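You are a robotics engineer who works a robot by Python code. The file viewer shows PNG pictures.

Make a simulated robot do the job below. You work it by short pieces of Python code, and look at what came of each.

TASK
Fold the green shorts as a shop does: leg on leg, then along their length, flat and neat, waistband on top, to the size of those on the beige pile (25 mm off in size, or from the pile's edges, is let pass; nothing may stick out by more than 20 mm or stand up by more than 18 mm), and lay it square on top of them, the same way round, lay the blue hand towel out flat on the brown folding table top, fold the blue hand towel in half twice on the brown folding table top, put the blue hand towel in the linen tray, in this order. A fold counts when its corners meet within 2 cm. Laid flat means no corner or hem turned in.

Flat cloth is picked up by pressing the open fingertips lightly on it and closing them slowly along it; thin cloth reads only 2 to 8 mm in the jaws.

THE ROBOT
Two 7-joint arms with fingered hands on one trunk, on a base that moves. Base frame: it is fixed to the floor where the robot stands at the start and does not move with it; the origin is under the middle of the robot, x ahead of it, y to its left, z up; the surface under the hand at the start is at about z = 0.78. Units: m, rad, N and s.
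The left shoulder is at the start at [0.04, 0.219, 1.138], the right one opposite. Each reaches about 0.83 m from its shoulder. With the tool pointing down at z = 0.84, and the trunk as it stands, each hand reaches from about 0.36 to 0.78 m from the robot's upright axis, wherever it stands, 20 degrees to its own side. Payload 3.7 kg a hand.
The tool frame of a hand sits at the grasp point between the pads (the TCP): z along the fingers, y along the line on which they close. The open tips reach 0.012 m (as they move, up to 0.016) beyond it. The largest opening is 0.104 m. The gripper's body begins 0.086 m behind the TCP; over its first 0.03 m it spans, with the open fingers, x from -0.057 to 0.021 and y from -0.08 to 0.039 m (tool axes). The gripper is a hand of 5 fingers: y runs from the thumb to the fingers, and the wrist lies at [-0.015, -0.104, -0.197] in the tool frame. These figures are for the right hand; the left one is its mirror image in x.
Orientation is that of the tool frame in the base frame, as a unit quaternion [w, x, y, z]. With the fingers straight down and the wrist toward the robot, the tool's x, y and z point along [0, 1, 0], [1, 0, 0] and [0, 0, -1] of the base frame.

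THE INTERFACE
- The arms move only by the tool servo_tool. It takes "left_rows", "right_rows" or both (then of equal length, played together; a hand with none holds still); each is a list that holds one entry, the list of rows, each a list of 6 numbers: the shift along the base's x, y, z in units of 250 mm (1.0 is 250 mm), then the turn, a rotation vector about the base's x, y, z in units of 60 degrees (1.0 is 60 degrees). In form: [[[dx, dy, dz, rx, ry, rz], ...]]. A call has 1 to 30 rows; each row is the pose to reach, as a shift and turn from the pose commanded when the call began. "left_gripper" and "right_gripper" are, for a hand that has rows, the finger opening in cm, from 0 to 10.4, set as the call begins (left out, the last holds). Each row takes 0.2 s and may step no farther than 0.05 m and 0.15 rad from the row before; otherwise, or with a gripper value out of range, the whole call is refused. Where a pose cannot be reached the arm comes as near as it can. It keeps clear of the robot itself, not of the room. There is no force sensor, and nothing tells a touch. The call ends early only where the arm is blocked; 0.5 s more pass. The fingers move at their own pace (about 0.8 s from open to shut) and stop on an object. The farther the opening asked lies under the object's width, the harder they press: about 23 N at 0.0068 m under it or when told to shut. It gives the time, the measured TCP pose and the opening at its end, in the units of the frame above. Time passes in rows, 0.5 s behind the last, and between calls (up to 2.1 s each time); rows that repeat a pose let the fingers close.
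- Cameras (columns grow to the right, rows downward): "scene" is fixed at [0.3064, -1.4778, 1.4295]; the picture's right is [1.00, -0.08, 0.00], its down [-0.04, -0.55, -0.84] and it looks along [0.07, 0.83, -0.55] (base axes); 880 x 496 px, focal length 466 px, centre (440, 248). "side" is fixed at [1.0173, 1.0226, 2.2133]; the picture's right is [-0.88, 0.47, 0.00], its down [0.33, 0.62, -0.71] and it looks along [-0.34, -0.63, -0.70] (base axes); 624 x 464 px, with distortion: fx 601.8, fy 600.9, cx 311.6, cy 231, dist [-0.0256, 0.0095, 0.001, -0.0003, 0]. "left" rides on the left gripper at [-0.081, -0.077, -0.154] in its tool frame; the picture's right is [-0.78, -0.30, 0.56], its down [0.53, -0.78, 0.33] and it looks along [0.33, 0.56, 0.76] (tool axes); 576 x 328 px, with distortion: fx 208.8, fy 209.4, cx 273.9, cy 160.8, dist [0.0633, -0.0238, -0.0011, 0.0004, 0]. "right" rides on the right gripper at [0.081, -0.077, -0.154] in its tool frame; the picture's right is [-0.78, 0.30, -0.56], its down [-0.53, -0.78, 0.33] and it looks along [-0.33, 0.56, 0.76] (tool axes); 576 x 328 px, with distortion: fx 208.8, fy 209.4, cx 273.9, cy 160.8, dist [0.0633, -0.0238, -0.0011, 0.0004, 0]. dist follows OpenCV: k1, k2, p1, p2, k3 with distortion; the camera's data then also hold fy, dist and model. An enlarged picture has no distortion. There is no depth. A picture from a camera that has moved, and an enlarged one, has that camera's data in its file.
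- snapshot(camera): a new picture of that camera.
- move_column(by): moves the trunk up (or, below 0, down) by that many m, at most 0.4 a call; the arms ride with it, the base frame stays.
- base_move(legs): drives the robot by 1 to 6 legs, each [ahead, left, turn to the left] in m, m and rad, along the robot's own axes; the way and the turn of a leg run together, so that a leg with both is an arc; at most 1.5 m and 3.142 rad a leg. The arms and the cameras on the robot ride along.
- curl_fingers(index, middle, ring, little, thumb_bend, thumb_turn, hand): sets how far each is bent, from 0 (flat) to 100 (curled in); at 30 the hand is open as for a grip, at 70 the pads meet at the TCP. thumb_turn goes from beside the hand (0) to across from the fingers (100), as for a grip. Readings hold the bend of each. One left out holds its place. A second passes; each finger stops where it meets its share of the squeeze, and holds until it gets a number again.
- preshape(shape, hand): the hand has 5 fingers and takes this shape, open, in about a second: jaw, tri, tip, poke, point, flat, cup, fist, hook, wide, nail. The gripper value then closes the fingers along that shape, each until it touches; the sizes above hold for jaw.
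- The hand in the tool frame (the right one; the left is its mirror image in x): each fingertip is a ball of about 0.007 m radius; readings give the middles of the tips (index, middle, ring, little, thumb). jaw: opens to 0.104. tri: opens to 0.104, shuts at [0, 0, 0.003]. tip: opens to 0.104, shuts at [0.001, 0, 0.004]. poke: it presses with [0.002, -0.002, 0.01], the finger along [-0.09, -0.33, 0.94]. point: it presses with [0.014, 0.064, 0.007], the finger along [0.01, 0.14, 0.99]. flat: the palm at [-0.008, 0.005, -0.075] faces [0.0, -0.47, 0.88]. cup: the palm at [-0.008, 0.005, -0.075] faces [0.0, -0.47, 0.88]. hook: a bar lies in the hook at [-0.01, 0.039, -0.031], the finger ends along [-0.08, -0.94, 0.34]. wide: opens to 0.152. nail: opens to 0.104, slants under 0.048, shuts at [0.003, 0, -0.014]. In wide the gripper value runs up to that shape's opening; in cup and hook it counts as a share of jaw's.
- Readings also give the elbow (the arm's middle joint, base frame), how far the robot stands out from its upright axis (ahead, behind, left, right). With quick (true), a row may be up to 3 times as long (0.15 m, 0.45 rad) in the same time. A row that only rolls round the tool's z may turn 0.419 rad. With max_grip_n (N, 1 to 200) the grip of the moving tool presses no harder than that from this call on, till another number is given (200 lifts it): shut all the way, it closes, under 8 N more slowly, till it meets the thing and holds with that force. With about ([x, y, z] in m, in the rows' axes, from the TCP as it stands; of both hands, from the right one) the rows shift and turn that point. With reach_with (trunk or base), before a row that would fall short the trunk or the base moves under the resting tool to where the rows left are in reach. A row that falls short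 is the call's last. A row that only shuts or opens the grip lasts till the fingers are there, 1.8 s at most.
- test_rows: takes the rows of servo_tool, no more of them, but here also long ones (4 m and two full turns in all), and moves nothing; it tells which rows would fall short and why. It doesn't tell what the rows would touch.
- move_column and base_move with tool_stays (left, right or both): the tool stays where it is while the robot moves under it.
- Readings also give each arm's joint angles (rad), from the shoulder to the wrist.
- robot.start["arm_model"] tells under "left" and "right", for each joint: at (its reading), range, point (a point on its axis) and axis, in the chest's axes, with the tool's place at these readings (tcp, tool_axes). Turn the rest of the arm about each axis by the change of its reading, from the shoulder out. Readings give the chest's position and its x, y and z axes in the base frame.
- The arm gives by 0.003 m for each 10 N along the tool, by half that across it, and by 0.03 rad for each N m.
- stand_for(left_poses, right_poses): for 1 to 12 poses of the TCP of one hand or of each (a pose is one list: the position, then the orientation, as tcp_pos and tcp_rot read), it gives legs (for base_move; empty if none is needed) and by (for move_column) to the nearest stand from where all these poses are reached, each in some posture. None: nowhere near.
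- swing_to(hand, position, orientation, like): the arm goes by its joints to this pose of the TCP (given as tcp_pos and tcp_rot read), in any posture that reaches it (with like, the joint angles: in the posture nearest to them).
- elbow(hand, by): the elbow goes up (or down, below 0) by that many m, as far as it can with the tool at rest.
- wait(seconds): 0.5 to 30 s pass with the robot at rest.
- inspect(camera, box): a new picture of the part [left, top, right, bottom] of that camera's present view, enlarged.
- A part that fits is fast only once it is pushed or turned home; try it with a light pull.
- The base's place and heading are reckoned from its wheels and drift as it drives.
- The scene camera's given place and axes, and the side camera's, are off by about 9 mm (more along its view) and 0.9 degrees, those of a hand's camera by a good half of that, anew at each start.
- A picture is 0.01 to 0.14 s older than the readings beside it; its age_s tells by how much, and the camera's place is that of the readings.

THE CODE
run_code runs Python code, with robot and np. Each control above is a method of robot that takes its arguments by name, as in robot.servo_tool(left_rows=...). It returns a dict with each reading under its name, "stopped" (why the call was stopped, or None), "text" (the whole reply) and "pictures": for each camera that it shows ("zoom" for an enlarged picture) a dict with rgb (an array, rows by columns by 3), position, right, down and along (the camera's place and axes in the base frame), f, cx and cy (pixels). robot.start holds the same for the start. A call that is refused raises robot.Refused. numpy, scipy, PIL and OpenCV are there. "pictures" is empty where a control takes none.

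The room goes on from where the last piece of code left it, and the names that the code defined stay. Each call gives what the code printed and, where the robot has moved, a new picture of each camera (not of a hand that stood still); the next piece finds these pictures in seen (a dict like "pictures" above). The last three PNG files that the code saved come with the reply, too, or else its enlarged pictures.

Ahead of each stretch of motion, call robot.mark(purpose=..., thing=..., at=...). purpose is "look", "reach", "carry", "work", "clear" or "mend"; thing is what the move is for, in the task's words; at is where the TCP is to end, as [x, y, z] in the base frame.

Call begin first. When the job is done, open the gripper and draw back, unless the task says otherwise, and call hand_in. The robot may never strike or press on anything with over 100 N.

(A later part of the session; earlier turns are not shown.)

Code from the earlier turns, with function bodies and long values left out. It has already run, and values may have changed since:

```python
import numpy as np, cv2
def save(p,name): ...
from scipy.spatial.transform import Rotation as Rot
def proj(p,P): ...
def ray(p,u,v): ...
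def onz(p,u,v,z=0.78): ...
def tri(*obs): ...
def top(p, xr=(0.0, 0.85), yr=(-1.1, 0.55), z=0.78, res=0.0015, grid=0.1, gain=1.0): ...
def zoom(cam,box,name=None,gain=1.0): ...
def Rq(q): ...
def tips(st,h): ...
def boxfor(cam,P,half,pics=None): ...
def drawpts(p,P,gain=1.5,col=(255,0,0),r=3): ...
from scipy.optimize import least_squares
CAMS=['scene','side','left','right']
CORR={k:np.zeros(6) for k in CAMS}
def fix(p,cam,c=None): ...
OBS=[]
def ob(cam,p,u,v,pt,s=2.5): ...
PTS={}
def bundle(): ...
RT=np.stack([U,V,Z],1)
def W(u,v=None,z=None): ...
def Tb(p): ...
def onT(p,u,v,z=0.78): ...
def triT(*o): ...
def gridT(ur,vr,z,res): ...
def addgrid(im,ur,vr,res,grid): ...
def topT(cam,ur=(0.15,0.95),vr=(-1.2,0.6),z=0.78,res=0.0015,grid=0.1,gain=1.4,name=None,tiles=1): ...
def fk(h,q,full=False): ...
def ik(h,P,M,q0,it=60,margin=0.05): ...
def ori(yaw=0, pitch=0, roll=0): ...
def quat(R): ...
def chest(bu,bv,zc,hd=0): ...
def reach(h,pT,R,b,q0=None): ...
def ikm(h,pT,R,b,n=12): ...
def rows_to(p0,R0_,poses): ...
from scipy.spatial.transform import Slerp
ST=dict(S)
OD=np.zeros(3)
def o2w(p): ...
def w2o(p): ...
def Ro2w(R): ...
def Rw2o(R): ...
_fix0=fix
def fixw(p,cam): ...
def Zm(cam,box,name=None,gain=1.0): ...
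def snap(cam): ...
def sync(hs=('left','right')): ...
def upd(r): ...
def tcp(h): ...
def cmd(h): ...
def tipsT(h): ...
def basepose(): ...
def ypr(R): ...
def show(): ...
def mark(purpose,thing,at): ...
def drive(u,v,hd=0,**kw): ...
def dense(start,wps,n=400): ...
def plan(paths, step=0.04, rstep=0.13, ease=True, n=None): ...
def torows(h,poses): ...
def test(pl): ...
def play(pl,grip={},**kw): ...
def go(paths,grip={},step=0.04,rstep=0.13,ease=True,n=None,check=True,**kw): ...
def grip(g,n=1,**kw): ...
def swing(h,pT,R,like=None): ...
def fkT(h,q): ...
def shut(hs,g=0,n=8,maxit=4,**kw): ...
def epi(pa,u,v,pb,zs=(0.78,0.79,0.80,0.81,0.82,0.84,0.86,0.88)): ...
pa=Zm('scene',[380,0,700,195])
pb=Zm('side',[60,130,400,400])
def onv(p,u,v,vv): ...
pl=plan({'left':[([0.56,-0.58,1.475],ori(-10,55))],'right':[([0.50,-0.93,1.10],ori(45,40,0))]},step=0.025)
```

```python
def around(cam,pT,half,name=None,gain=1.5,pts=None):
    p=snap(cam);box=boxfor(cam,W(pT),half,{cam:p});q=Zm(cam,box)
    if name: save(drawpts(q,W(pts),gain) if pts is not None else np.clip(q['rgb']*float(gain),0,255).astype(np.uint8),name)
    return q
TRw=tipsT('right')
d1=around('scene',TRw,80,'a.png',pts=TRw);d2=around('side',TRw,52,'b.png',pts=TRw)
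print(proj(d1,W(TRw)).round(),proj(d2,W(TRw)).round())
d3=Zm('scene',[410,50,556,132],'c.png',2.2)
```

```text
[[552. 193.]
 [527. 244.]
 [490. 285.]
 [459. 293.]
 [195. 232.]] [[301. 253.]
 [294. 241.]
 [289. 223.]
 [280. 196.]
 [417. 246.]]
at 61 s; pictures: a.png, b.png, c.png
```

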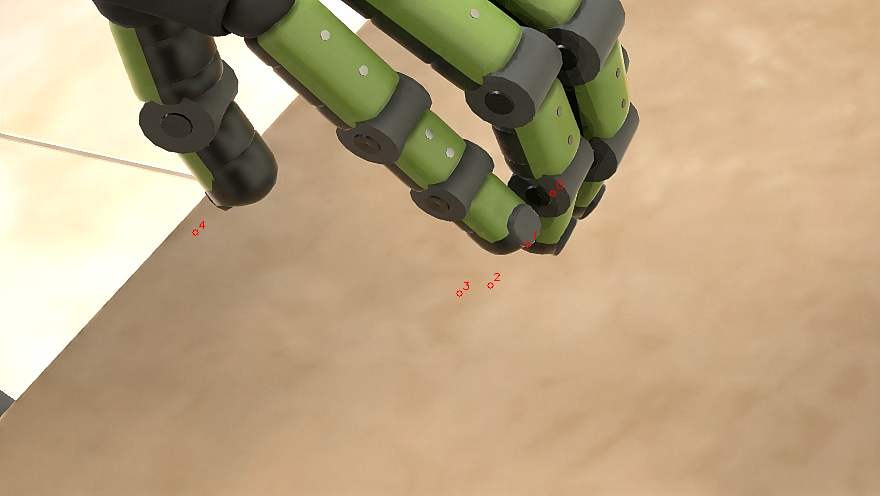

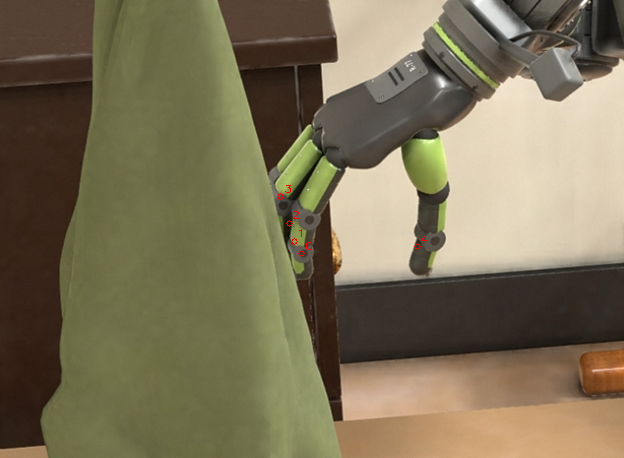

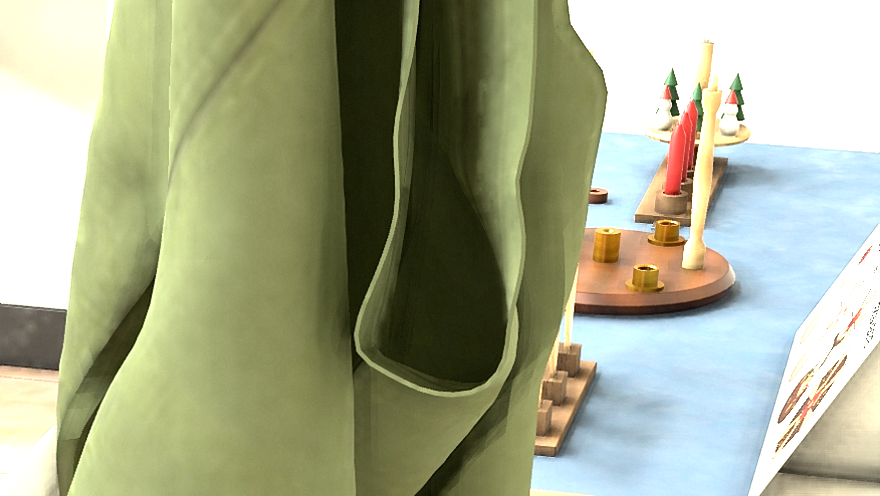

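```python
OBS=[o+(0,) if len(o)==6 else o for o in OBS]
STAND=1;ODS={0:np.zeros(3),1:np.zeros(3)}
_zoom0=zoom
def Zm(cam,box,name=None,gain=1.0):
    p=_zoom0(cam,box,name,float(gain));q=fixw(p,cam);q['raw']={k:w for k,w in p.items() if k!='rgb'};q['cam']=cam;q['stand']=STAND;return q
def snap(cam):
    p=robot.snapshot(camera=cam)['pictures'][cam];q=fixw(p,cam);q['raw']={k:w for k,w in p.items() if k!='rgb'};q['cam']=cam;q['stand']=STAND;return q
def ob2(q,u,v,pt,s=2.5): OBS.append((q['cam'],q['raw'],u,v,pt,s,q['stand']))
ZK={}  # id -> (z, sigma)
def odapply(od,p): return Rot.from_euler('z',od[2]).apply(np.array(p,float))+[od[0],od[1],0]
def camw(cam,raw,c,od):
    q=_fix0(raw,cam,c)
    if cam in('left','right'):
        q['position']=odapply(od,q['position'])
        for k in('right','down','along'): q[k]=Rot.from_euler('z',od[2]).apply(q[k])
    return q
def bundle(verbose=12):
    global OD
    ids=sorted({o[4] for o in OBS if isinstance(o[4],str)});sts=sorted(k for k in ODS if k>0)
    X0=[PTS[i] if i in PTS else tri(*[(camw(o[0],o[1],CORR[o[0]],ODS[o[6]]),o[2],o[3]) for o in OBS if isinstance(o[4],str) and o[4]==i])[0] for i in ids]
    n0=24+3*len(sts)
    def f(x):
        r=[];od={0:np.zeros(3)};od.update({k:x[24+3*j:27+3*j] for j,k in enumerate(sts)})
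        for o in OBS:
            ci=CAMS.index(o[0]);P=x[n0+3*ids.index(o[4]):][:3] if isinstance(o[4],str) else odapply(od[o[6]],o[4])
            r+=list((proj(camw(o[0],o[1],x[6*ci:6*ci+6],od[o[6]]),P)[0]-[o[2],o[3]])/o[5])
        for ci in range(4):
            k=1 if ci<2 else 0.55
            r+=list(x[6*ci:6*ci+3]/(np.array([0.006,0.006,0.012])*k))+list(x[6*ci+3:6*ci+6]/(0.011*k))
        for k in sts: r+=list((od[k]-od[k-1])/[0.02,0.02,0.008])
        for i,(z,s) in ZK.items(): r.append((x[n0+3*ids.index(i)+2]-z)/s)
        return np.array(r)
    s=least_squares(f,np.concatenate([CORR[k] for k in CAMS]+[ODS[k] for k in sts]+X0),loss='soft_l1',x_scale=0.01,max_nfev=25)
    for ci,k in enumerate(CAMS): CORR[k]=s.x[6*ci:6*ci+6]
    for j,k in enumerate(sts): ODS[k]=s.x[24+3*j:27+3*j]
    for j,i in enumerate(ids): PTS[i]=s.x[n0+3*j:n0+3+3*j]
    OD=ODS[STAND];r=f(s.x)[:2*len(OBS)].reshape(-1,2)
    print('rms',np.sqrt((r**2).mean()).round(2),'OD',OD.round(4),'base',np.round(basepose(),4))
    for o,e in list(zip(OBS,r))[-verbose:]: print(' ',o[0],o[4] if isinstance(o[4],str) else 'tip',e.round(1))
TRo=tips(ST,'right')
d1=around('scene',TRw,80);d2=around('side',TRw,52)
ob2(d1,245,175,TRo[4],5);ob2(d1,503,222,TRo[3],6);ob2(d1,543,226,TRo[2],8);ob2(d2,421,264,TRo[4],3);ob2(d2,302,267,TRo[0],3)
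bundle(5)
e1=Zm('right',[130,0,420,328],'a.png',2.0)
topT('right',ur=(0.3,0.95),vr=(-1.2,-0.45),z=0.78,res=0.001,grid=0.05,name='b.png',gain=2.0);
for k in CAMS: print(k,CORR[k].round(4))
```

```text
rms 0.54 OD [0.0063 0.0189 0.0002] base [ 0.0133 -0.7689  0.2169]
  scene tip [ 0.  -0.1]
  scene tip [0.7 0.8]
  scene tip [-0.9 -0.6]
  side tip [-0.3 -0.9]
  side tip [0.6 0.4]
scene [-0.0063 -0.0026  0.0099 -0.0034  0.0032 -0.0055]
side [-0.0014  0.004  -0.009  -0.0053 -0.0133  0.002 ]
left [-0.0028 -0.0002 -0.0017  0.001  -0.0005 -0.0002]
right [-0.0006 -0.0023  0.0037 -0.0055 -0.0041 -0.0044]
at 67 s; pictures: a.png, b.png
```

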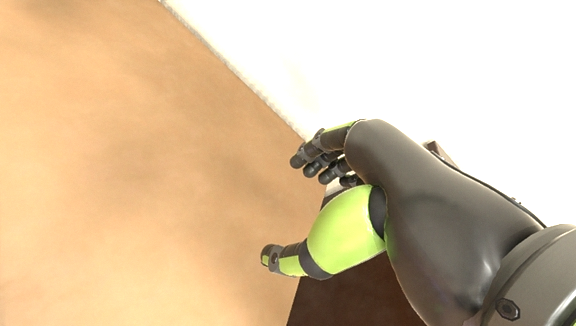

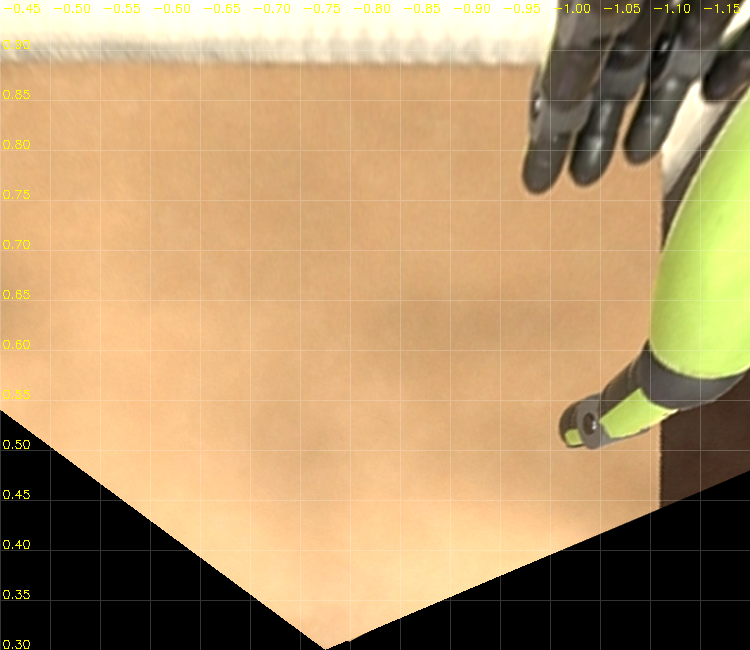

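```python
def orizx(z,x):
    z=np.array(z,float);z/=np.linalg.norm(z);x=np.array(x,float);x-=z*(x@z);x/=np.linalg.norm(x)
    return Rot.from_matrix(RT@np.stack([x,np.cross(z,x),z],1))
def hs(yaw,dip=0,side=1):
    a=np.radians(yaw);d=np.radians(dip)
    return orizx([np.cos(a)*np.cos(d),np.sin(a)*np.cos(d),-np.sin(d)],[0,0,side])
mark('reach','green shorts',[0.62,-0.67,1.12])
go({'left':[([0.60,-0.60,1.485],ori(-42,55))],'right':[([0.535,-0.82,1.12],hs(58,5))]},grip={'right':7.0},step=0.025,rstep=0.12)
upd(robot.wait(seconds=1.0))
show()
f1=Zm('right',[120,20,440,260],'a.png',2.0)
f2=around('scene',[0.62,-0.67,1.13],100,'b.png',2.0)
```

```text
15 rows; ['every row is in reach']
t 71.9 base [ 0.013 -0.769  0.217] chest z 1.1364
left [ 0.5999 -0.5978  1.4849] [-42.   55.1   0.3] w 0.0001 q [ 1.87  0.38 -0.32  1.02  1.24 -1.25 -0.19] elb [ 0.33 -0.43  1.24]
right [ 0.5334 -0.821   1.1203] [-31.9  -0.   84.8] w 0.0714 q [ 0.59  0.38 -0.43  2.29  0.2  -1.16  1.96] elb [ 0.24 -1.09  0.9 ]
at 73 s; pictures: scene, right, left, side, a.png, b.png
```

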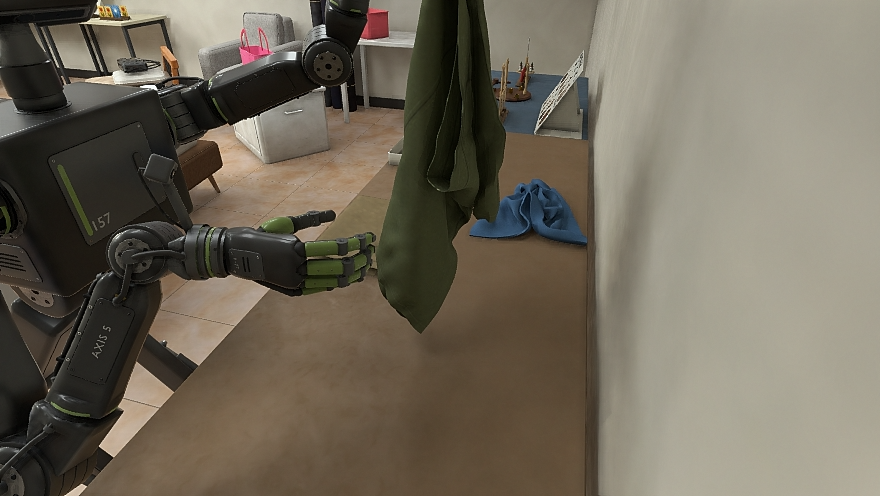

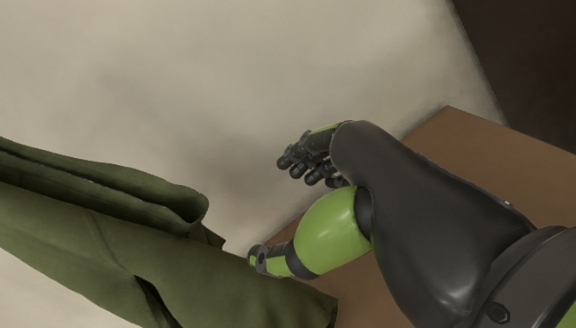

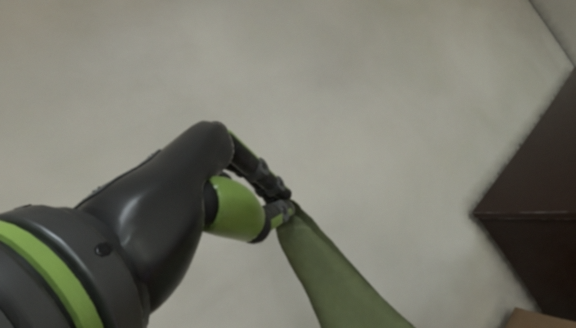

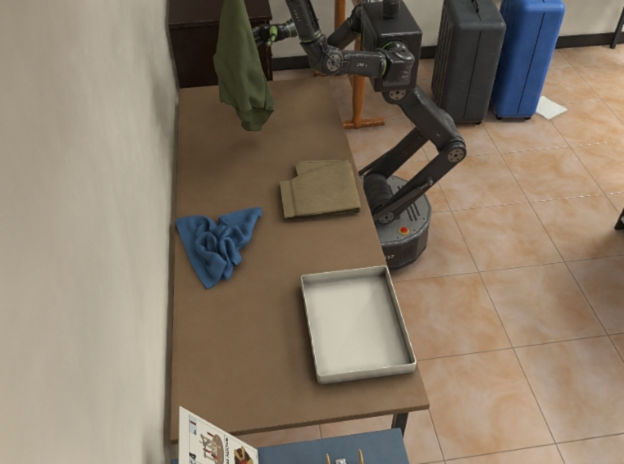

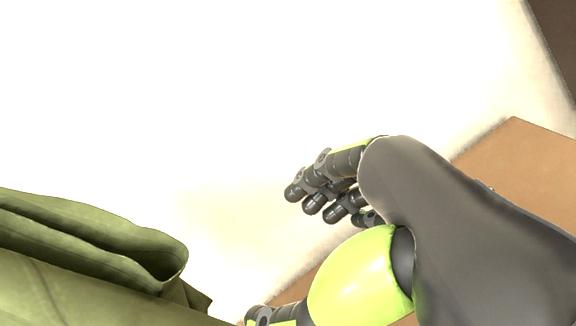

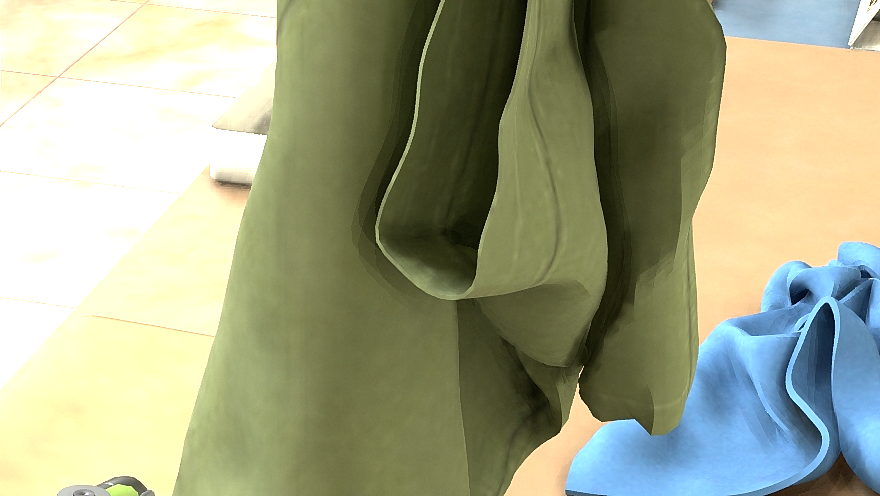

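```python
g1=Zm('right',[125,165,240,250],'a.png',2.4)
g2=Zm('scene',[395,135,510,215],'b.png',2.4)
g3=Zm('right',[0,90,345,328],'c.png',2.4)
```

```text
at 73 s; pictures: a.png, b.png, c.png
```

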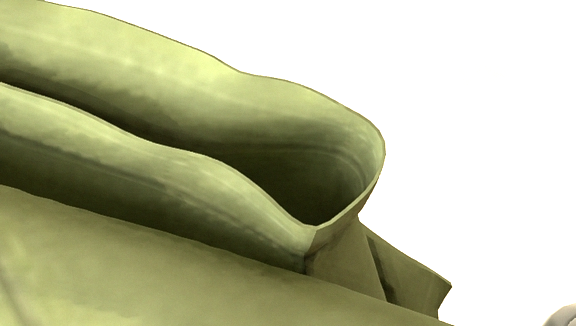

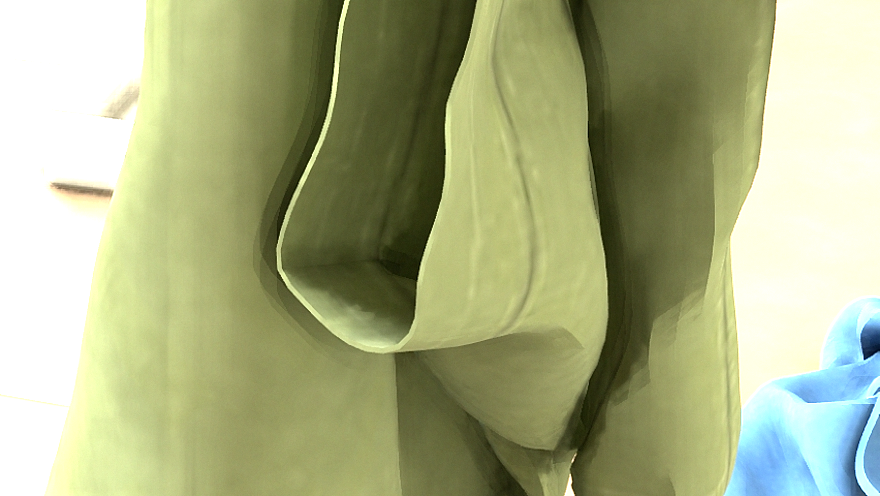

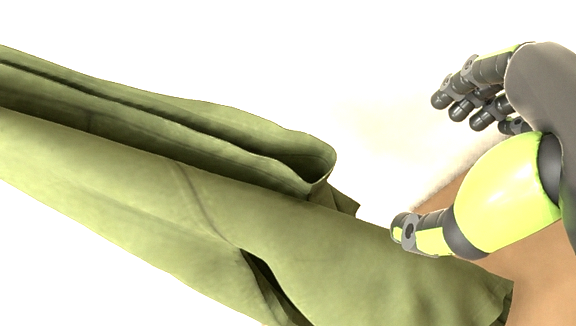

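```python
def curve3(pa,ptsa,pb,polyb):
    polyb=np.array(polyb,float);t=np.linspace(0,len(polyb)-1,400)
    B=np.stack([np.interp(t,np.arange(len(polyb)),polyb[:,k]) for k in(0,1)],1)
    rb=[ray(pb,*b) for b in B];out=[]
    for a in ptsa:
        o,d=ray(pa,*a);e=np.array([(ob_-o)@np.cross(d,db)/np.linalg.norm(np.cross(d,db)) for ob_,db in rb])
        ii=np.where(e[:-1]*e[1:]<=0)[0]
        if len(ii)==0: ii=[np.argmin(np.abs(e))]
        out.append([(triT((pa,*a),(pb,*B[i]))[0].round(3).tolist(),B[i].round().tolist(),round(float(e[i]),4)) for i in ii])
        print(a,out[-1])
    return out
rimR=[(0,83),(70,105),(130,135),(200,155),(250,177),(290,217),(315,228),(350,208),(375,180),(385,150),(372,122),(330,97),(285,80),(240,72),(205,52),(130,25),(40,0)]
_=curve3(g2,[(346,0),(337,60),(328,120),(305,180),(283,230),(281,268),(310,315),(345,342),(385,351),(405,345),(416,320),(418,280),(430,235),(446,185),(446,115),(462,60),(477,0)],g1,rimR)
print(triT((g2,281,268),(g1,315,228)),triT((g2,378,260),(g1,305,272)))
print(tipsT('right').round(3))
```

```text
(346, 0) [([0.612, -0.667, 1.198], [130.0, 135.0], -0.0002), ([0.621, -0.701, 1.211], [157.0, 35.0], 0.0)]
(337, 60) [([0.611, -0.672, 1.185], [172.0, 147.0], -0.0002), ([0.62, -0.705, 1.198], [199.0, 50.0], 0.0006)]
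(328, 120) [([0.61, -0.676, 1.173], [212.0, 160.0], -0.0006), ([0.619, -0.707, 1.185], [236.0, 70.0], 0.0001)]
(305, 180) [([0.606, -0.681, 1.159], [252.0, 179.0], -0.0005), ([0.616, -0.715, 1.174], [276.0, 78.0], 0.0001)]
(283, 230) [([0.601, -0.681, 1.146], [282.0, 209.0], -0.0003), ([0.613, -0.72, 1.164], [311.0, 90.0], 0.0005)]
(281, 268) [([0.6, -0.68, 1.136], [307.0, 225.0], -0.0002), ([0.612, -0.722, 1.156], [336.0, 100.0], 0.0005)]
(310, 315) [([0.608, -0.684, 1.127], [342.0, 212.0], -0.0004), ([0.618, -0.717, 1.143], [364.0, 117.0], 0.0006)]
(345, 342) [([0.618, -0.688, 1.123], [364.0, 192.0], -0.0001), ([0.624, -0.709, 1.134], [377.0, 133.0], 0.0002)]
(385, 351) [([0.626, -0.683, 1.119], [369.0, 186.0], -0.0002), ([0.631, -0.701, 1.128], [380.0, 139.0], 0.0003)]
(405, 345) [([0.629, -0.676, 1.118], [363.0, 193.0], -0.0002), ([0.635, -0.7, 1.13], [376.0, 131.0], 0.0001)]
(416, 320) [([0.629, -0.663, 1.118], [344.0, 212.0], -0.0001), ([0.638, -0.7, 1.136], [364.0, 117.0], 0.0005)]
(418, 280) [([0.626, -0.652, 1.123], [313.0, 227.0], -0.0003), ([0.638, -0.7, 1.147], [341.0, 103.0], 0.0002)]
(430, 235) [([0.628, -0.65, 1.135], [286.0, 213.0], -0.0006), ([0.64, -0.698, 1.157], [314.0, 91.0], 0.0003)]
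(446, 185) [([0.633, -0.651, 1.149], [258.0, 185.0], -0.0005), ([0.642, -0.693, 1.167], [284.0, 80.0], 0.0001)]
(446, 115) [([0.632, -0.652, 1.167], [216.0, 162.0], -0.0003), ([0.641, -0.688, 1.181], [239.0, 71.0], 0.0001)]
(462, 60) [([0.635, -0.647, 1.179], [181.0, 150.0], -0.0008), ([0.644, -0.685, 1.193], [208.0, 54.0], 0.0004)]
(477, 0) [([0.637, -0.642, 1.192], [144.0, 139.0], -0.0002), ([0.646, -0.681, 1.206], [172.0, 40.0], 0.0007)]
(array([ 0.5998, -0.6799,  1.1343]), [0.0012, 0.0012]) (array([ 0.6134, -0.6416,  1.1199]), [0.0024, 0.0024])
[[ 0.572 -0.839  1.126]
 [ 0.571 -0.841  1.109]
 [ 0.567 -0.846  1.092]
 [ 0.563 -0.859  1.078]
 [ 0.498 -0.796  1.119]]
at 73 s; pictures: none, as the robot has not moved
```

```python
Rh=hs(64,8)
ap=np.array([np.cos(np.radians(64)),np.sin(np.radians(64)),0])
tg=np.array([0.6245,-0.678,1.137])
mark('reach','green shorts',tg)
go({'right':[(tg-0.06*ap+[0,0,0.004],Rh),(tg,Rh)]},grip={'right':6.4},step=[0.03,0.018])
show();print(tipsT('right').round(3))
g1=Zm('right',[200,120,380,300],'a.png',2.4)
g2=Zm('scene',[385,135,500,215],'b.png',2.2)
```

```text
9 rows; ['every row is in reach']
t 75.4 base [ 0.013 -0.769  0.217] chest z 1.1384
left [ 0.6005 -0.5981  1.4839] [-42.2  55.1   0.4] w 0.0001 q [ 1.86  0.38 -0.32  1.03  1.24 -1.26 -0.18] elb [ 0.33 -0.43  1.24]
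right [ 0.6245 -0.6776  1.1366] [-26.   -0.2  81.9] w 0.0644 q [ 0.99  0.16 -0.78  1.75  0.15 -1.    2.1 ] elb [ 0.33 -1.02  0.98]
[[ 0.662 -0.691  1.142]
 [ 0.66  -0.692  1.126]
 [ 0.658 -0.699  1.109]
 [ 0.655 -0.712  1.096]
 [ 0.59  -0.657  1.137]]
at 76 s; pictures: scene, right, side, a.png, b.png
```

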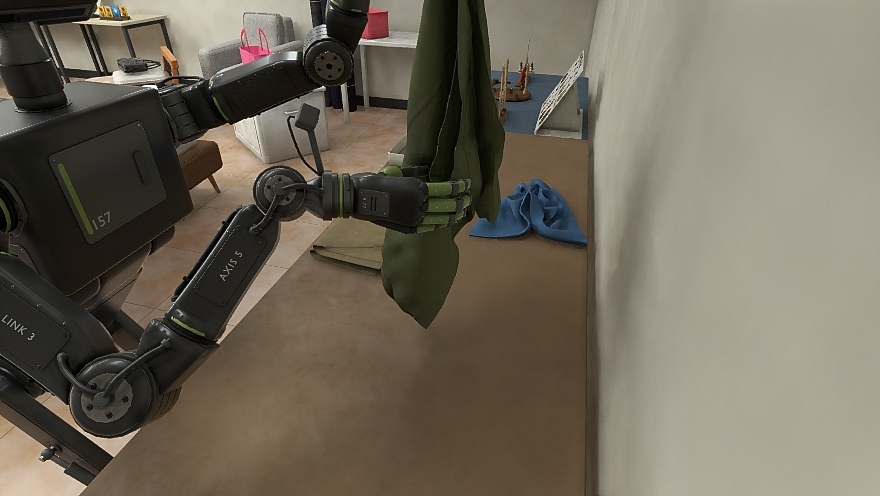

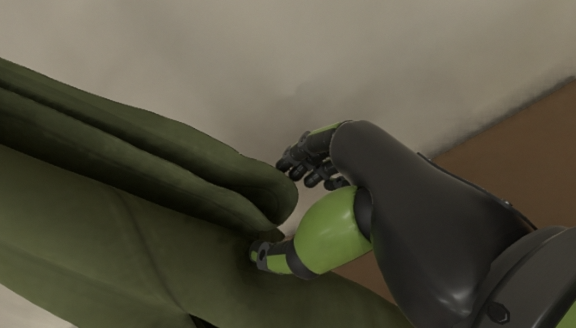

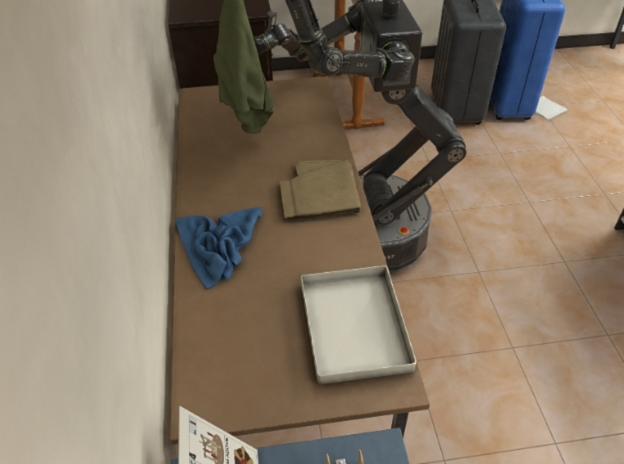

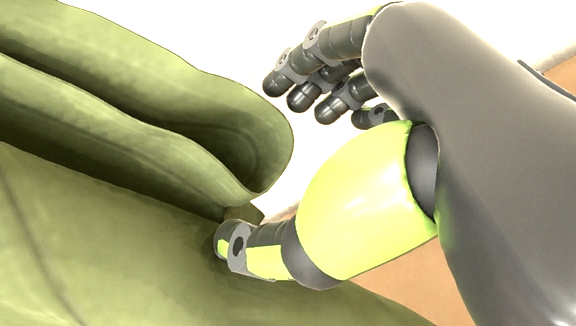

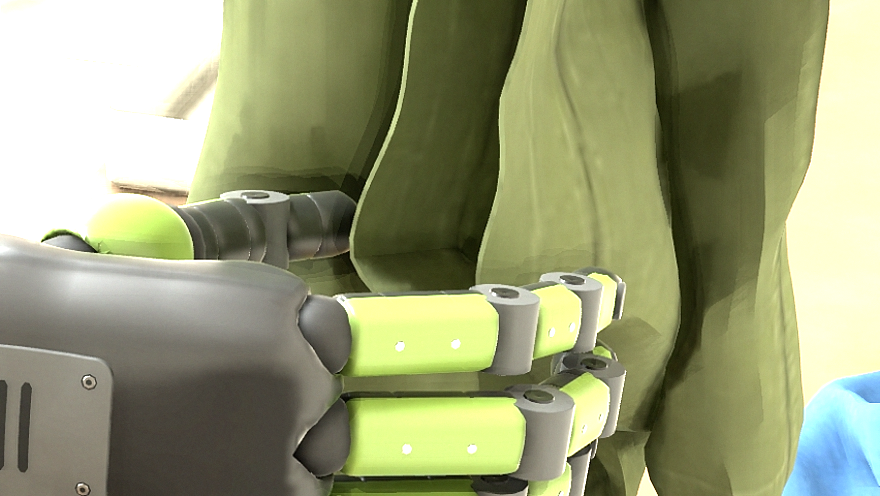

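```python
rimR=[(0,52),(60,90),(120,118),(175,135),(210,155),(235,182),(254,194),(275,181),(290,152),(291,125),(270,100),(235,80),(200,72),(160,45),(100,20),(50,0)]
_=curve3(g2,[(400,100),(375,170),(353,258),(478,285),(487,220),(501,170),(501,105)],g1,rimR)
X=triT((g2,353,258),(g1,254,194))[0];p,R=cmd('right');print(X,R.inv().apply(W(X)-W(p)).round(4))
```

```text
(400, 100) [([0.611, -0.669, 1.175], [179.0, 137.0], -0.0005), ([0.618, -0.697, 1.186], [207.0, 74.0], 0.0004)]
(375, 170) [([0.606, -0.674, 1.159], [215.0, 161.0], -0.0), ([0.615, -0.705, 1.173], [246.0, 86.0], 0.0002)]
(353, 258) [([0.601, -0.675, 1.136], [255.0, 193.0], -0.0), ([0.61, -0.708, 1.152], [287.0, 120.0], 0.0001)]
(478, 285) [([0.626, -0.651, 1.122], [241.0, 186.0], -0.0003), ([0.636, -0.695, 1.143], [276.0, 107.0], 0.0004)]
(487, 220) [([0.628, -0.653, 1.14], [218.0, 164.0], -0.0001), ([0.638, -0.693, 1.158], [250.0, 89.0], 0.0005)]
(501, 170) [([0.631, -0.652, 1.153], [198.0, 148.0], -0.0003), ([0.64, -0.689, 1.169], [227.0, 78.0], 0.0)]
(501, 105) [([0.63, -0.651, 1.169], [171.0, 134.0], -0.0001), ([0.638, -0.683, 1.182], [197.0, 70.0], 0.0003)]
[ 0.6008 -0.6745  1.1362] [-0.0018 -0.0228 -0.0071]
at 76 s; pictures: none, as the robot has not moved
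```

```python
tg2=tg+0.004*ap+np.array([-0.001,0.0005,-0.001])
play({'right':[(tg+0.5*(tg2-tg),Rh)]+[(tg2,Rh)]*6},grip={'right':0})
show();print(ST['right_fingertips'],ST['right_bend'])
g1=Zm('right',[200,120,380,300],'a.png',2.4)
g2=Zm('scene',[385,135,500,215],'b.png',2.2)
```

```text
t 80.1 base [ 0.013 -0.769  0.217] chest z 1.1366
left [ 0.6005 -0.5983  1.484 ] [-42.2  55.1   0.4] w 0.0001 q [ 1.87  0.38 -0.32  1.02  1.24 -1.26 -0.19] elb [ 0.33 -0.43  1.24]
right [ 0.6246 -0.6722  1.1361] [-26.   -0.2  81.9] w 0.0134 q [ 1.    0.15 -0.79  1.74  0.14 -1.    2.12] elb [ 0.33 -1.02  0.98]
[[0.0062, 0.0109, 0.0048], [-0.0112, 0.0132, 0.0035], [-0.0277, 0.0135, -0.0003], [-0.0424, 0.0176, -0.0117], [-0.0002, -0.0184, 0.0031]] [66.0, 65.0, 65.0, 63.0, 63.0, 100.0]
at 81 s; pictures: scene, right, side, a.png, b.png
```

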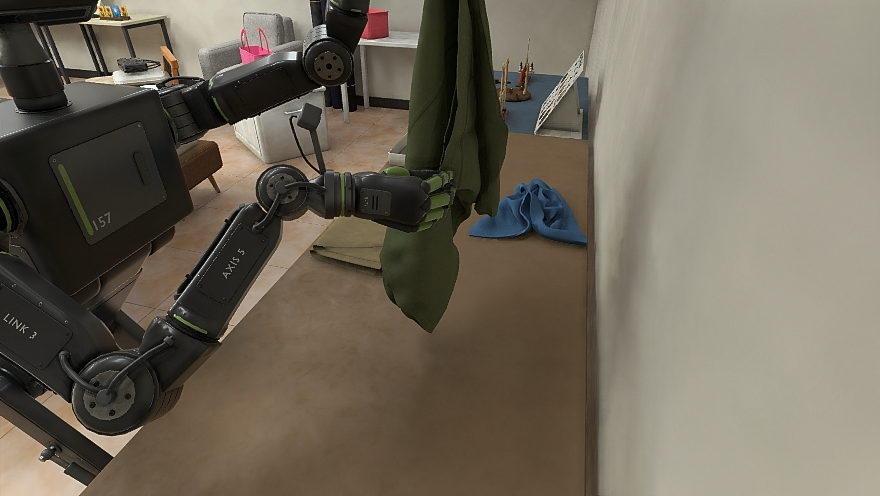

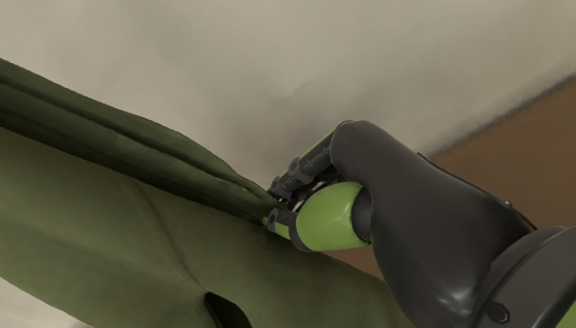

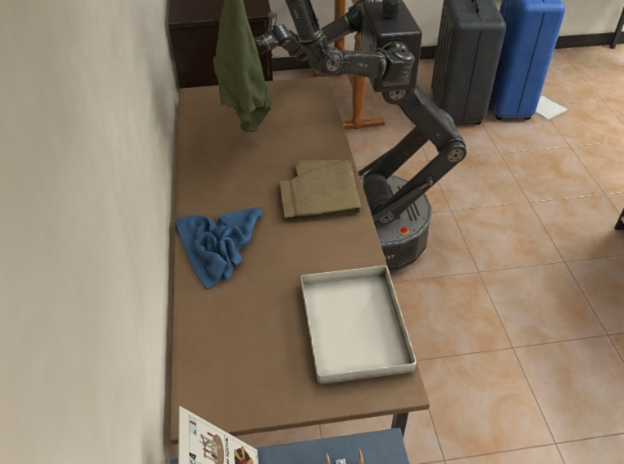

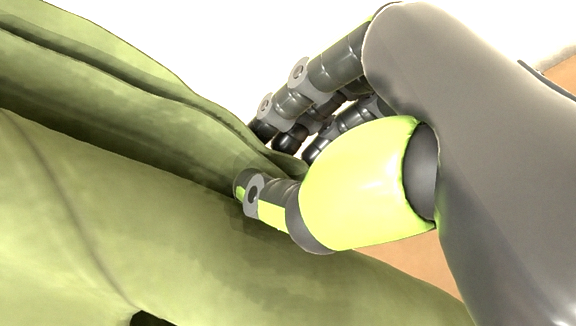

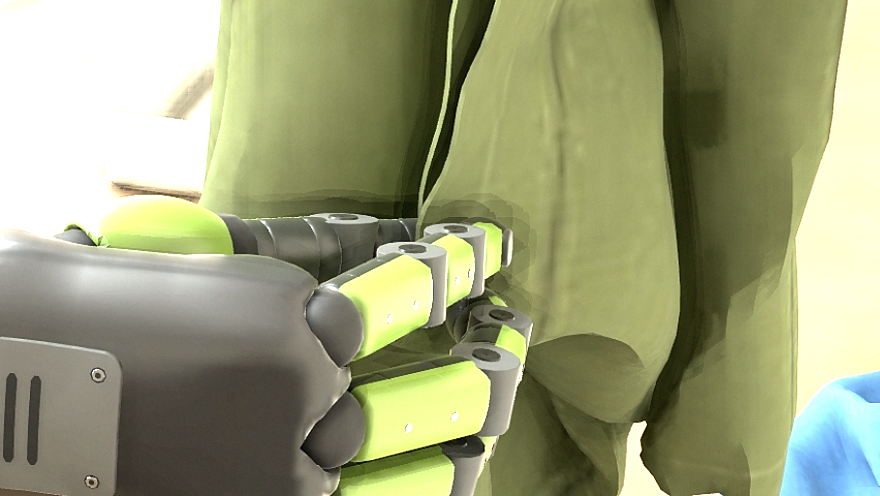

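```python
shut(['right'],n=4)
print(ST['right_fingertips'])
mark('work','green shorts',[0.64,-0.94,1.34])
Rr=ori(12,50);Rl=ori(-35,50)
mid=Slerp([0,1],Rot.from_quat([Rh.as_quat(),Rr.as_quat()]))(0.5)
go({'right':[([0.63,-0.83,1.22],mid),([0.64,-0.94,1.34],Rr)],'left':[([0.62,-0.595,1.45],ori(-38,53)),([0.64,-0.595,1.34],Rl)]},step=0.025,rstep=0.11)
upd(robot.wait(seconds=1.0))
show()
Zm('scene',[330,0,700,400],'a.png',1.8);Zm('side',[150,0,370,160],'b.png',1.6);
```

```text
t 83.8 w [0.0] [[69.0, 71.0, 72.0, 71.0, 70.0, 100.0]] [[0.6246, -0.6723, 1.1362]]
[[0.007, 0.003, 0.0041], [-0.01, 0.0017, 0.0042], [-0.0282, 0.0008, -0.0002], [-0.0425, 0.002, -0.0116], [-0.0007, -0.0089, 0.0032]]
16 rows; ['every row is in reach']
t 88.9 base [ 0.013 -0.769  0.217] chest z 1.1378
left [ 0.6412 -0.5937  1.3393] [-35.1  50.4   0.1] w 0.0001 q [ 1.48  0.49 -0.36  1.41  1.14 -1.14 -0.05] elb [ 0.34 -0.4   1.13]
right [ 0.6378 -0.941   1.3404] [11.5 50.1  0.2] w 0.0 q [ 1.74  0.72 -0.95  1.64  0.79 -1.08  0.7 ] elb [ 0.3  -1.18  1.19]
at 90 s; pictures: scene, right, left, side, a.png, b.png
```

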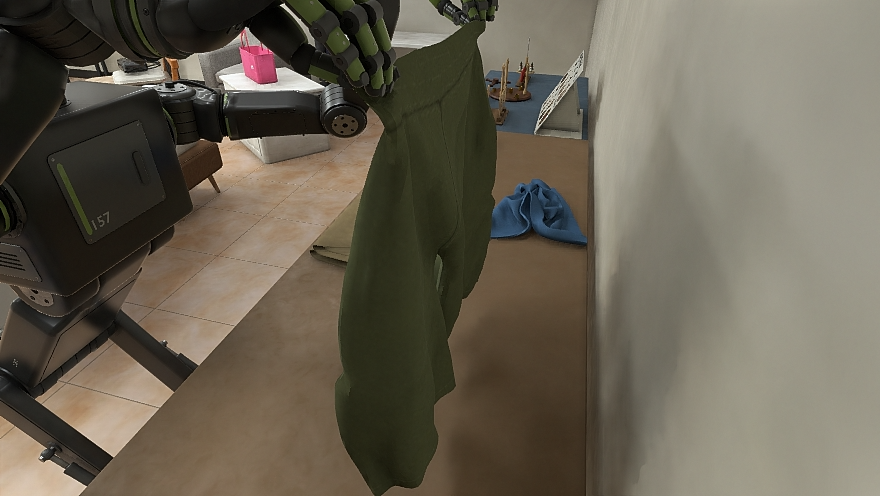

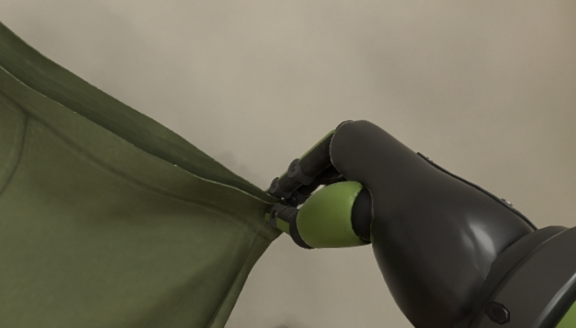

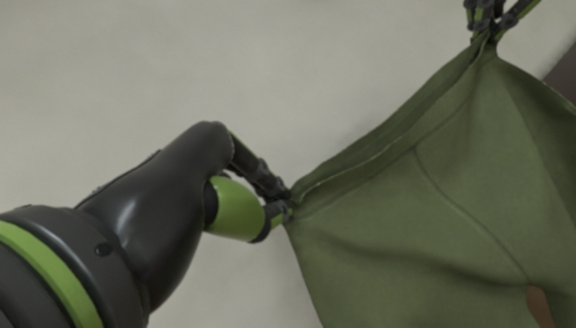

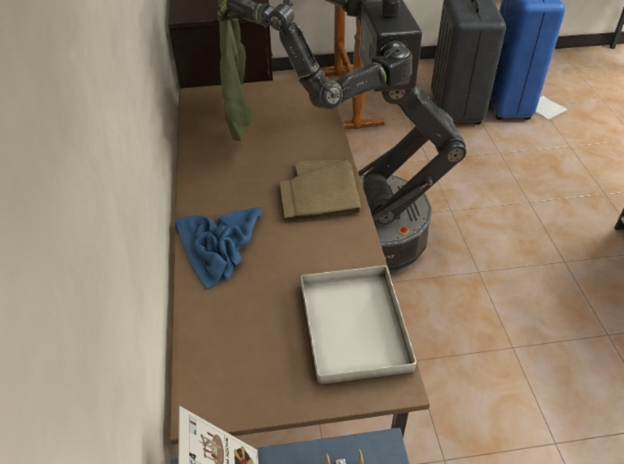

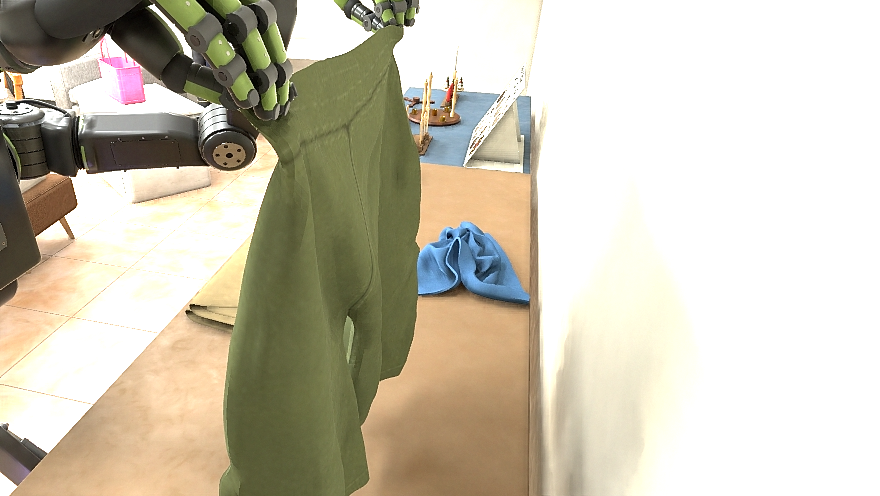

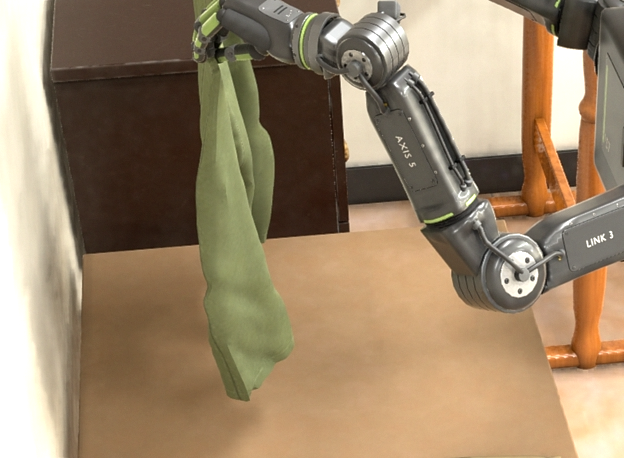

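```python
L=Zm('left',[270,0,576,328],'a.png',2.0);Rr_=Zm('right',[0,0,300,328],'b.png',2.0);Sc=Zm('scene',[250,180,600,496],'c.png',2.0)
l=snap('left');r_=snap('right');s_=snap('scene');d_=snap('side')
print('centre seam top',triT((l,416,150),(r_,26,112)))
print('crotch',triT((l,533,287),(s_,438,255)))
print('left hem low',onv(s_,462,298,-0.53),onT(s_,462,298,0.83),onT(d_,238,140,0.83))
```

```text
centre seam top (array([ 0.6385, -0.7477,  1.2886]), [0.0024, 0.0024])
crotch (array([ 0.6418, -0.777 ,  1.0705]), [0.002, 0.002])
left hem low [ 0.629 -0.53   0.797] [ 0.63744551 -0.56948728  0.83      ] [ 0.64627467 -0.60470729  0.83      ]
at 94 s; pictures: a.png, b.png, c.png
```

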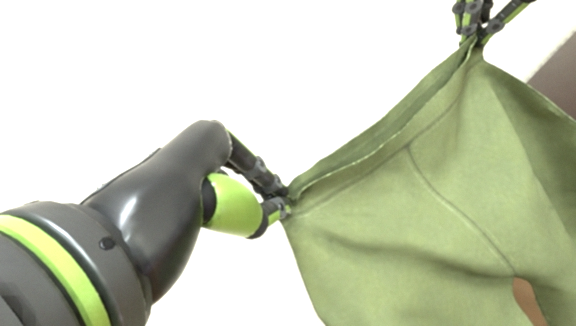

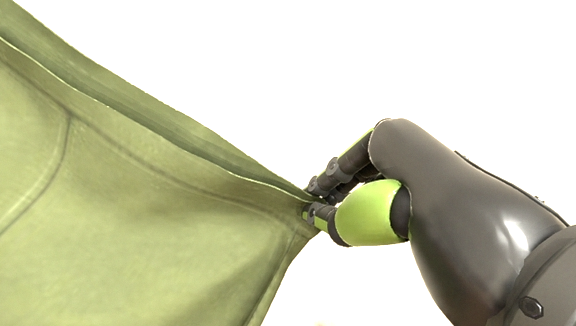

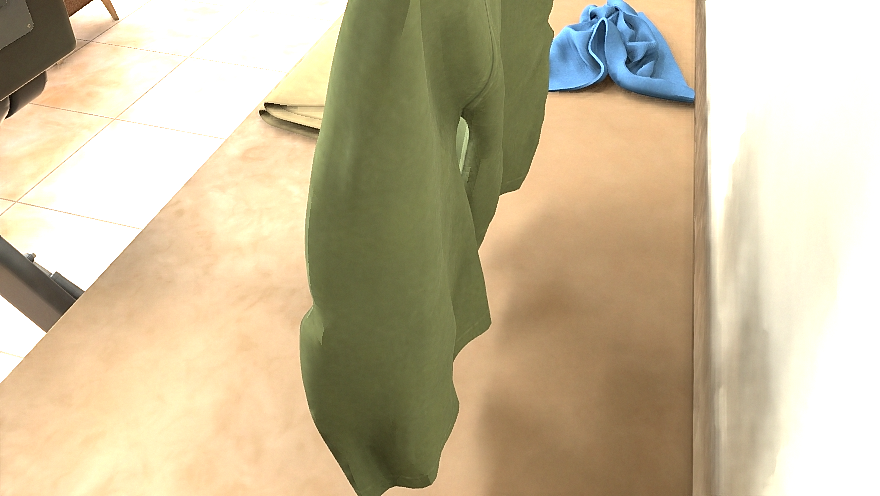

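```python
def P7(pT,R): return [float(x) for x in w2o(W(pT))]+quat(Rw2o(R))
def sf(Lp,Rp):
    kw={}
    if Lp: kw['left_poses']=[P7(*p) for p in Lp]
    if Rp: kw['right_poses']=[P7(*p) for p in Rp]
    r=robot.stand_for(**kw);return r['text']
z=0.795
for nm,Lp,Rp in [
 ('Lfar start',[([0.72,-0.49,z],ori(-80,5))],[([0.265,-0.59,z],ori(-80,5))]),
 ('Lfar start b',[([0.72,-0.49,z],ori(-60,5))],[([0.265,-0.59,z],ori(90,5))]),
 ('Lfar all',[([0.72,-0.49,z],ori(-70,5)),([0.72,-1.04,z+.01],ori(-70,30))],[([0.265,-0.59,z],ori(-70,5)),([0.265,-0.94,z+.01],ori(-70,20))]),
 ('Lfar all b',[([0.72,-0.49,z],ori(-70,5)),([0.72,-1.04,z+.01],ori(-70,30))],[([0.265,-0.59,z],ori(90,5)),([0.265,-0.94,z+.01],ori(90,0))]),
 ('Rfar all',[([0.265,-0.59,z+0.01],ori(-50,30)),([0.265,-0.94,z+.01],ori(-90,30))],[([0.72,-0.49,z],ori(70,10)),([0.72,-1.04,z+.01],ori(60,0))]),
 ('lay',[([0.25,-0.59,0.81],ori(-35,45))],[([0.25,-0.95,0.81],ori(20,45))]),
 ('lay2',[([0.25,-0.59,0.81],ori(-60,35))],[([0.25,-0.95,0.81],ori(45,35))]),
 ]:
    print(nm,sf(Lp,Rp).replace('\n',' | '))
```

```text
Lfar start legs: [[0.075, 0.375, 0.0], [0.0, 0.0, -1.047]] | by: 0.0
Lfar start b legs: [[0.075, 0.075, 0.0], [0.0, 0.0, -0.524]] | by: 0.0
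Lfar all legs: None | by: None
Lfar all b legs: [[0.075, 0.15, 0.0], [0.0, 0.0, -1.047]] | by: 0.0
Rfar all legs: [[0.15, 0.0, 0.0], [0.0, 0.0, 0.262]] | by: 0.0
lay legs: [] | by: 0.0
lay2 legs: [] | by: 0.0
at 97 s; pictures: scene, side
```

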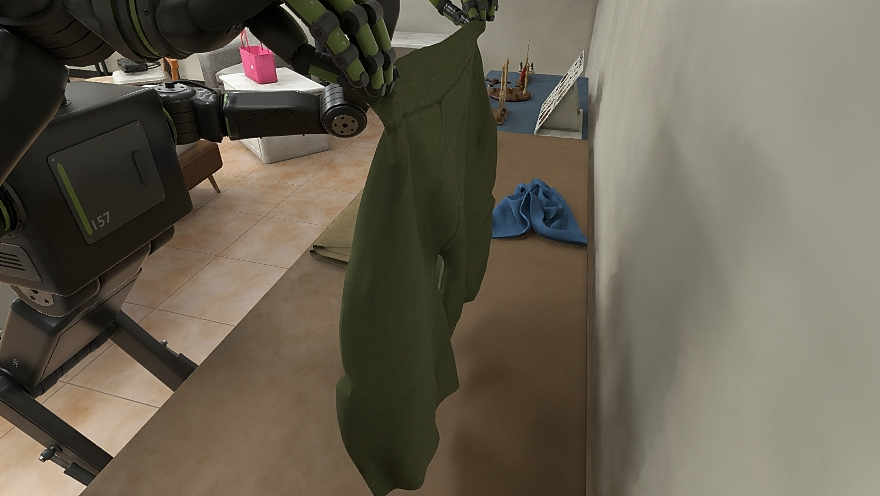

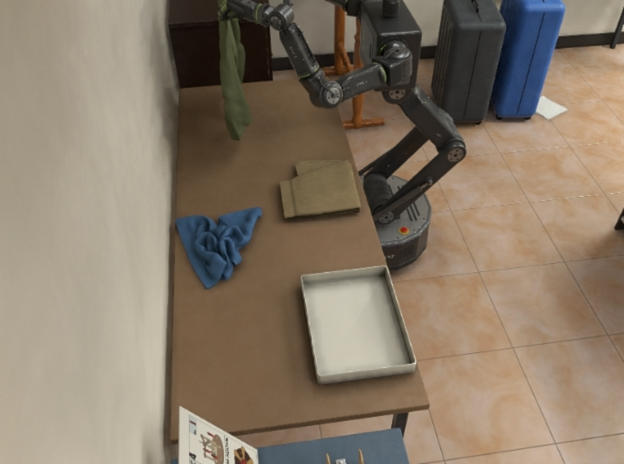

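```python
vc=-0.76;hw=0.178
prof=[(0.72,1.335,52),(0.785,1.30,55),(0.76,1.268,52),(0.67,1.225,50),(0.52,1.125,48),(0.40,1.025,45),(0.325,0.925,42),(0.28,0.835,38),(0.272,0.806,36)]
yl=np.linspace(-30,-35,len(prof));yr=np.linspace(12,30,len(prof))
paths={'left':[([u,vc+hw,z],ori(yl[i],p)) for i,(u,z,p) in enumerate(prof)],'right':[([u,vc-hw,z],ori(yr[i],p)) for i,(u,z,p) in enumerate(prof)]}
pl=plan(paths,step=[0.03,0.025,0.02,0.028,0.035,0.035,0.035,0.028,0.018]);test(pl)
```

```text
32 rows; ['left hand would fall short: row 20, 21, 22, 23, 24, 25, 26, 27, 28, 29, 30 (row 20: joint 4 at its end (1 is at the shoulder); short by 0.007 m and 0.0 rad; another posture of the arm reaches the last pose; with reach_with the robot looks for a place from which the rows are in reach)', 'right hand would fall short: row 19, 20, 21, 22, 23, 24, 25, 26, 27, 28, 29, 30 (row 19: joint 4 at its end (1 is at the shoulder); short by 0.023 m and 0.0 rad; another posture of the arm reaches the last pose; with reach_with the robot looks for a place from which the rows are in reach)']
at 97 s; pictures: scene, side
```

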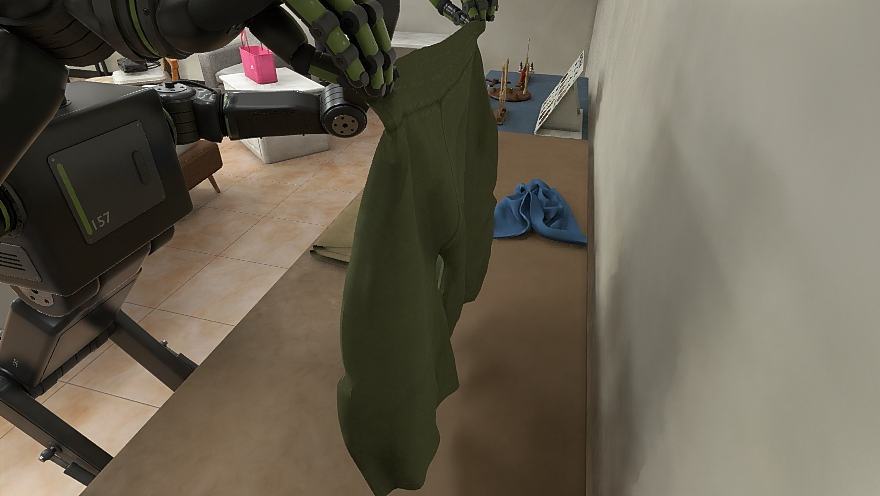

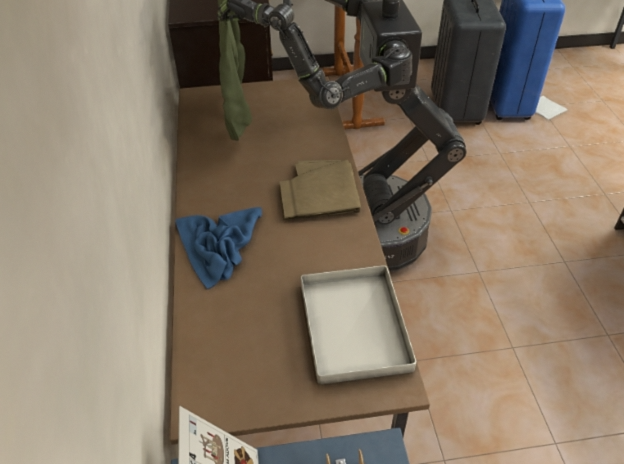

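```python
def laypaths(yl,yr): return {'left':[([u,vc+hw,z],ori(yl[i],p)) for i,(u,z,p) in enumerate(prof)],'right':[([u,vc-hw,z],ori(yr[i],p)) for i,(u,z,p) in enumerate(prof)]}
stp=[0.03,0.025,0.02,0.03,0.037,0.037,0.037,0.03,0.018]
for yl,yr in [([-30,-28,-28,-32,-40,-48,-48,-42,-40],[14,16,18,25,38,48,48,42,40]),([-30,-28,-28,-32,-45,-55,-55,-48,-45],[14,16,18,28,45,55,55,48,45])]:
    pl=plan(laypaths(yl,yr),step=stp)
    if test(pl): break
```

```text
31 rows; ['every row is in reach']
at 97 s; pictures: scene, side
```

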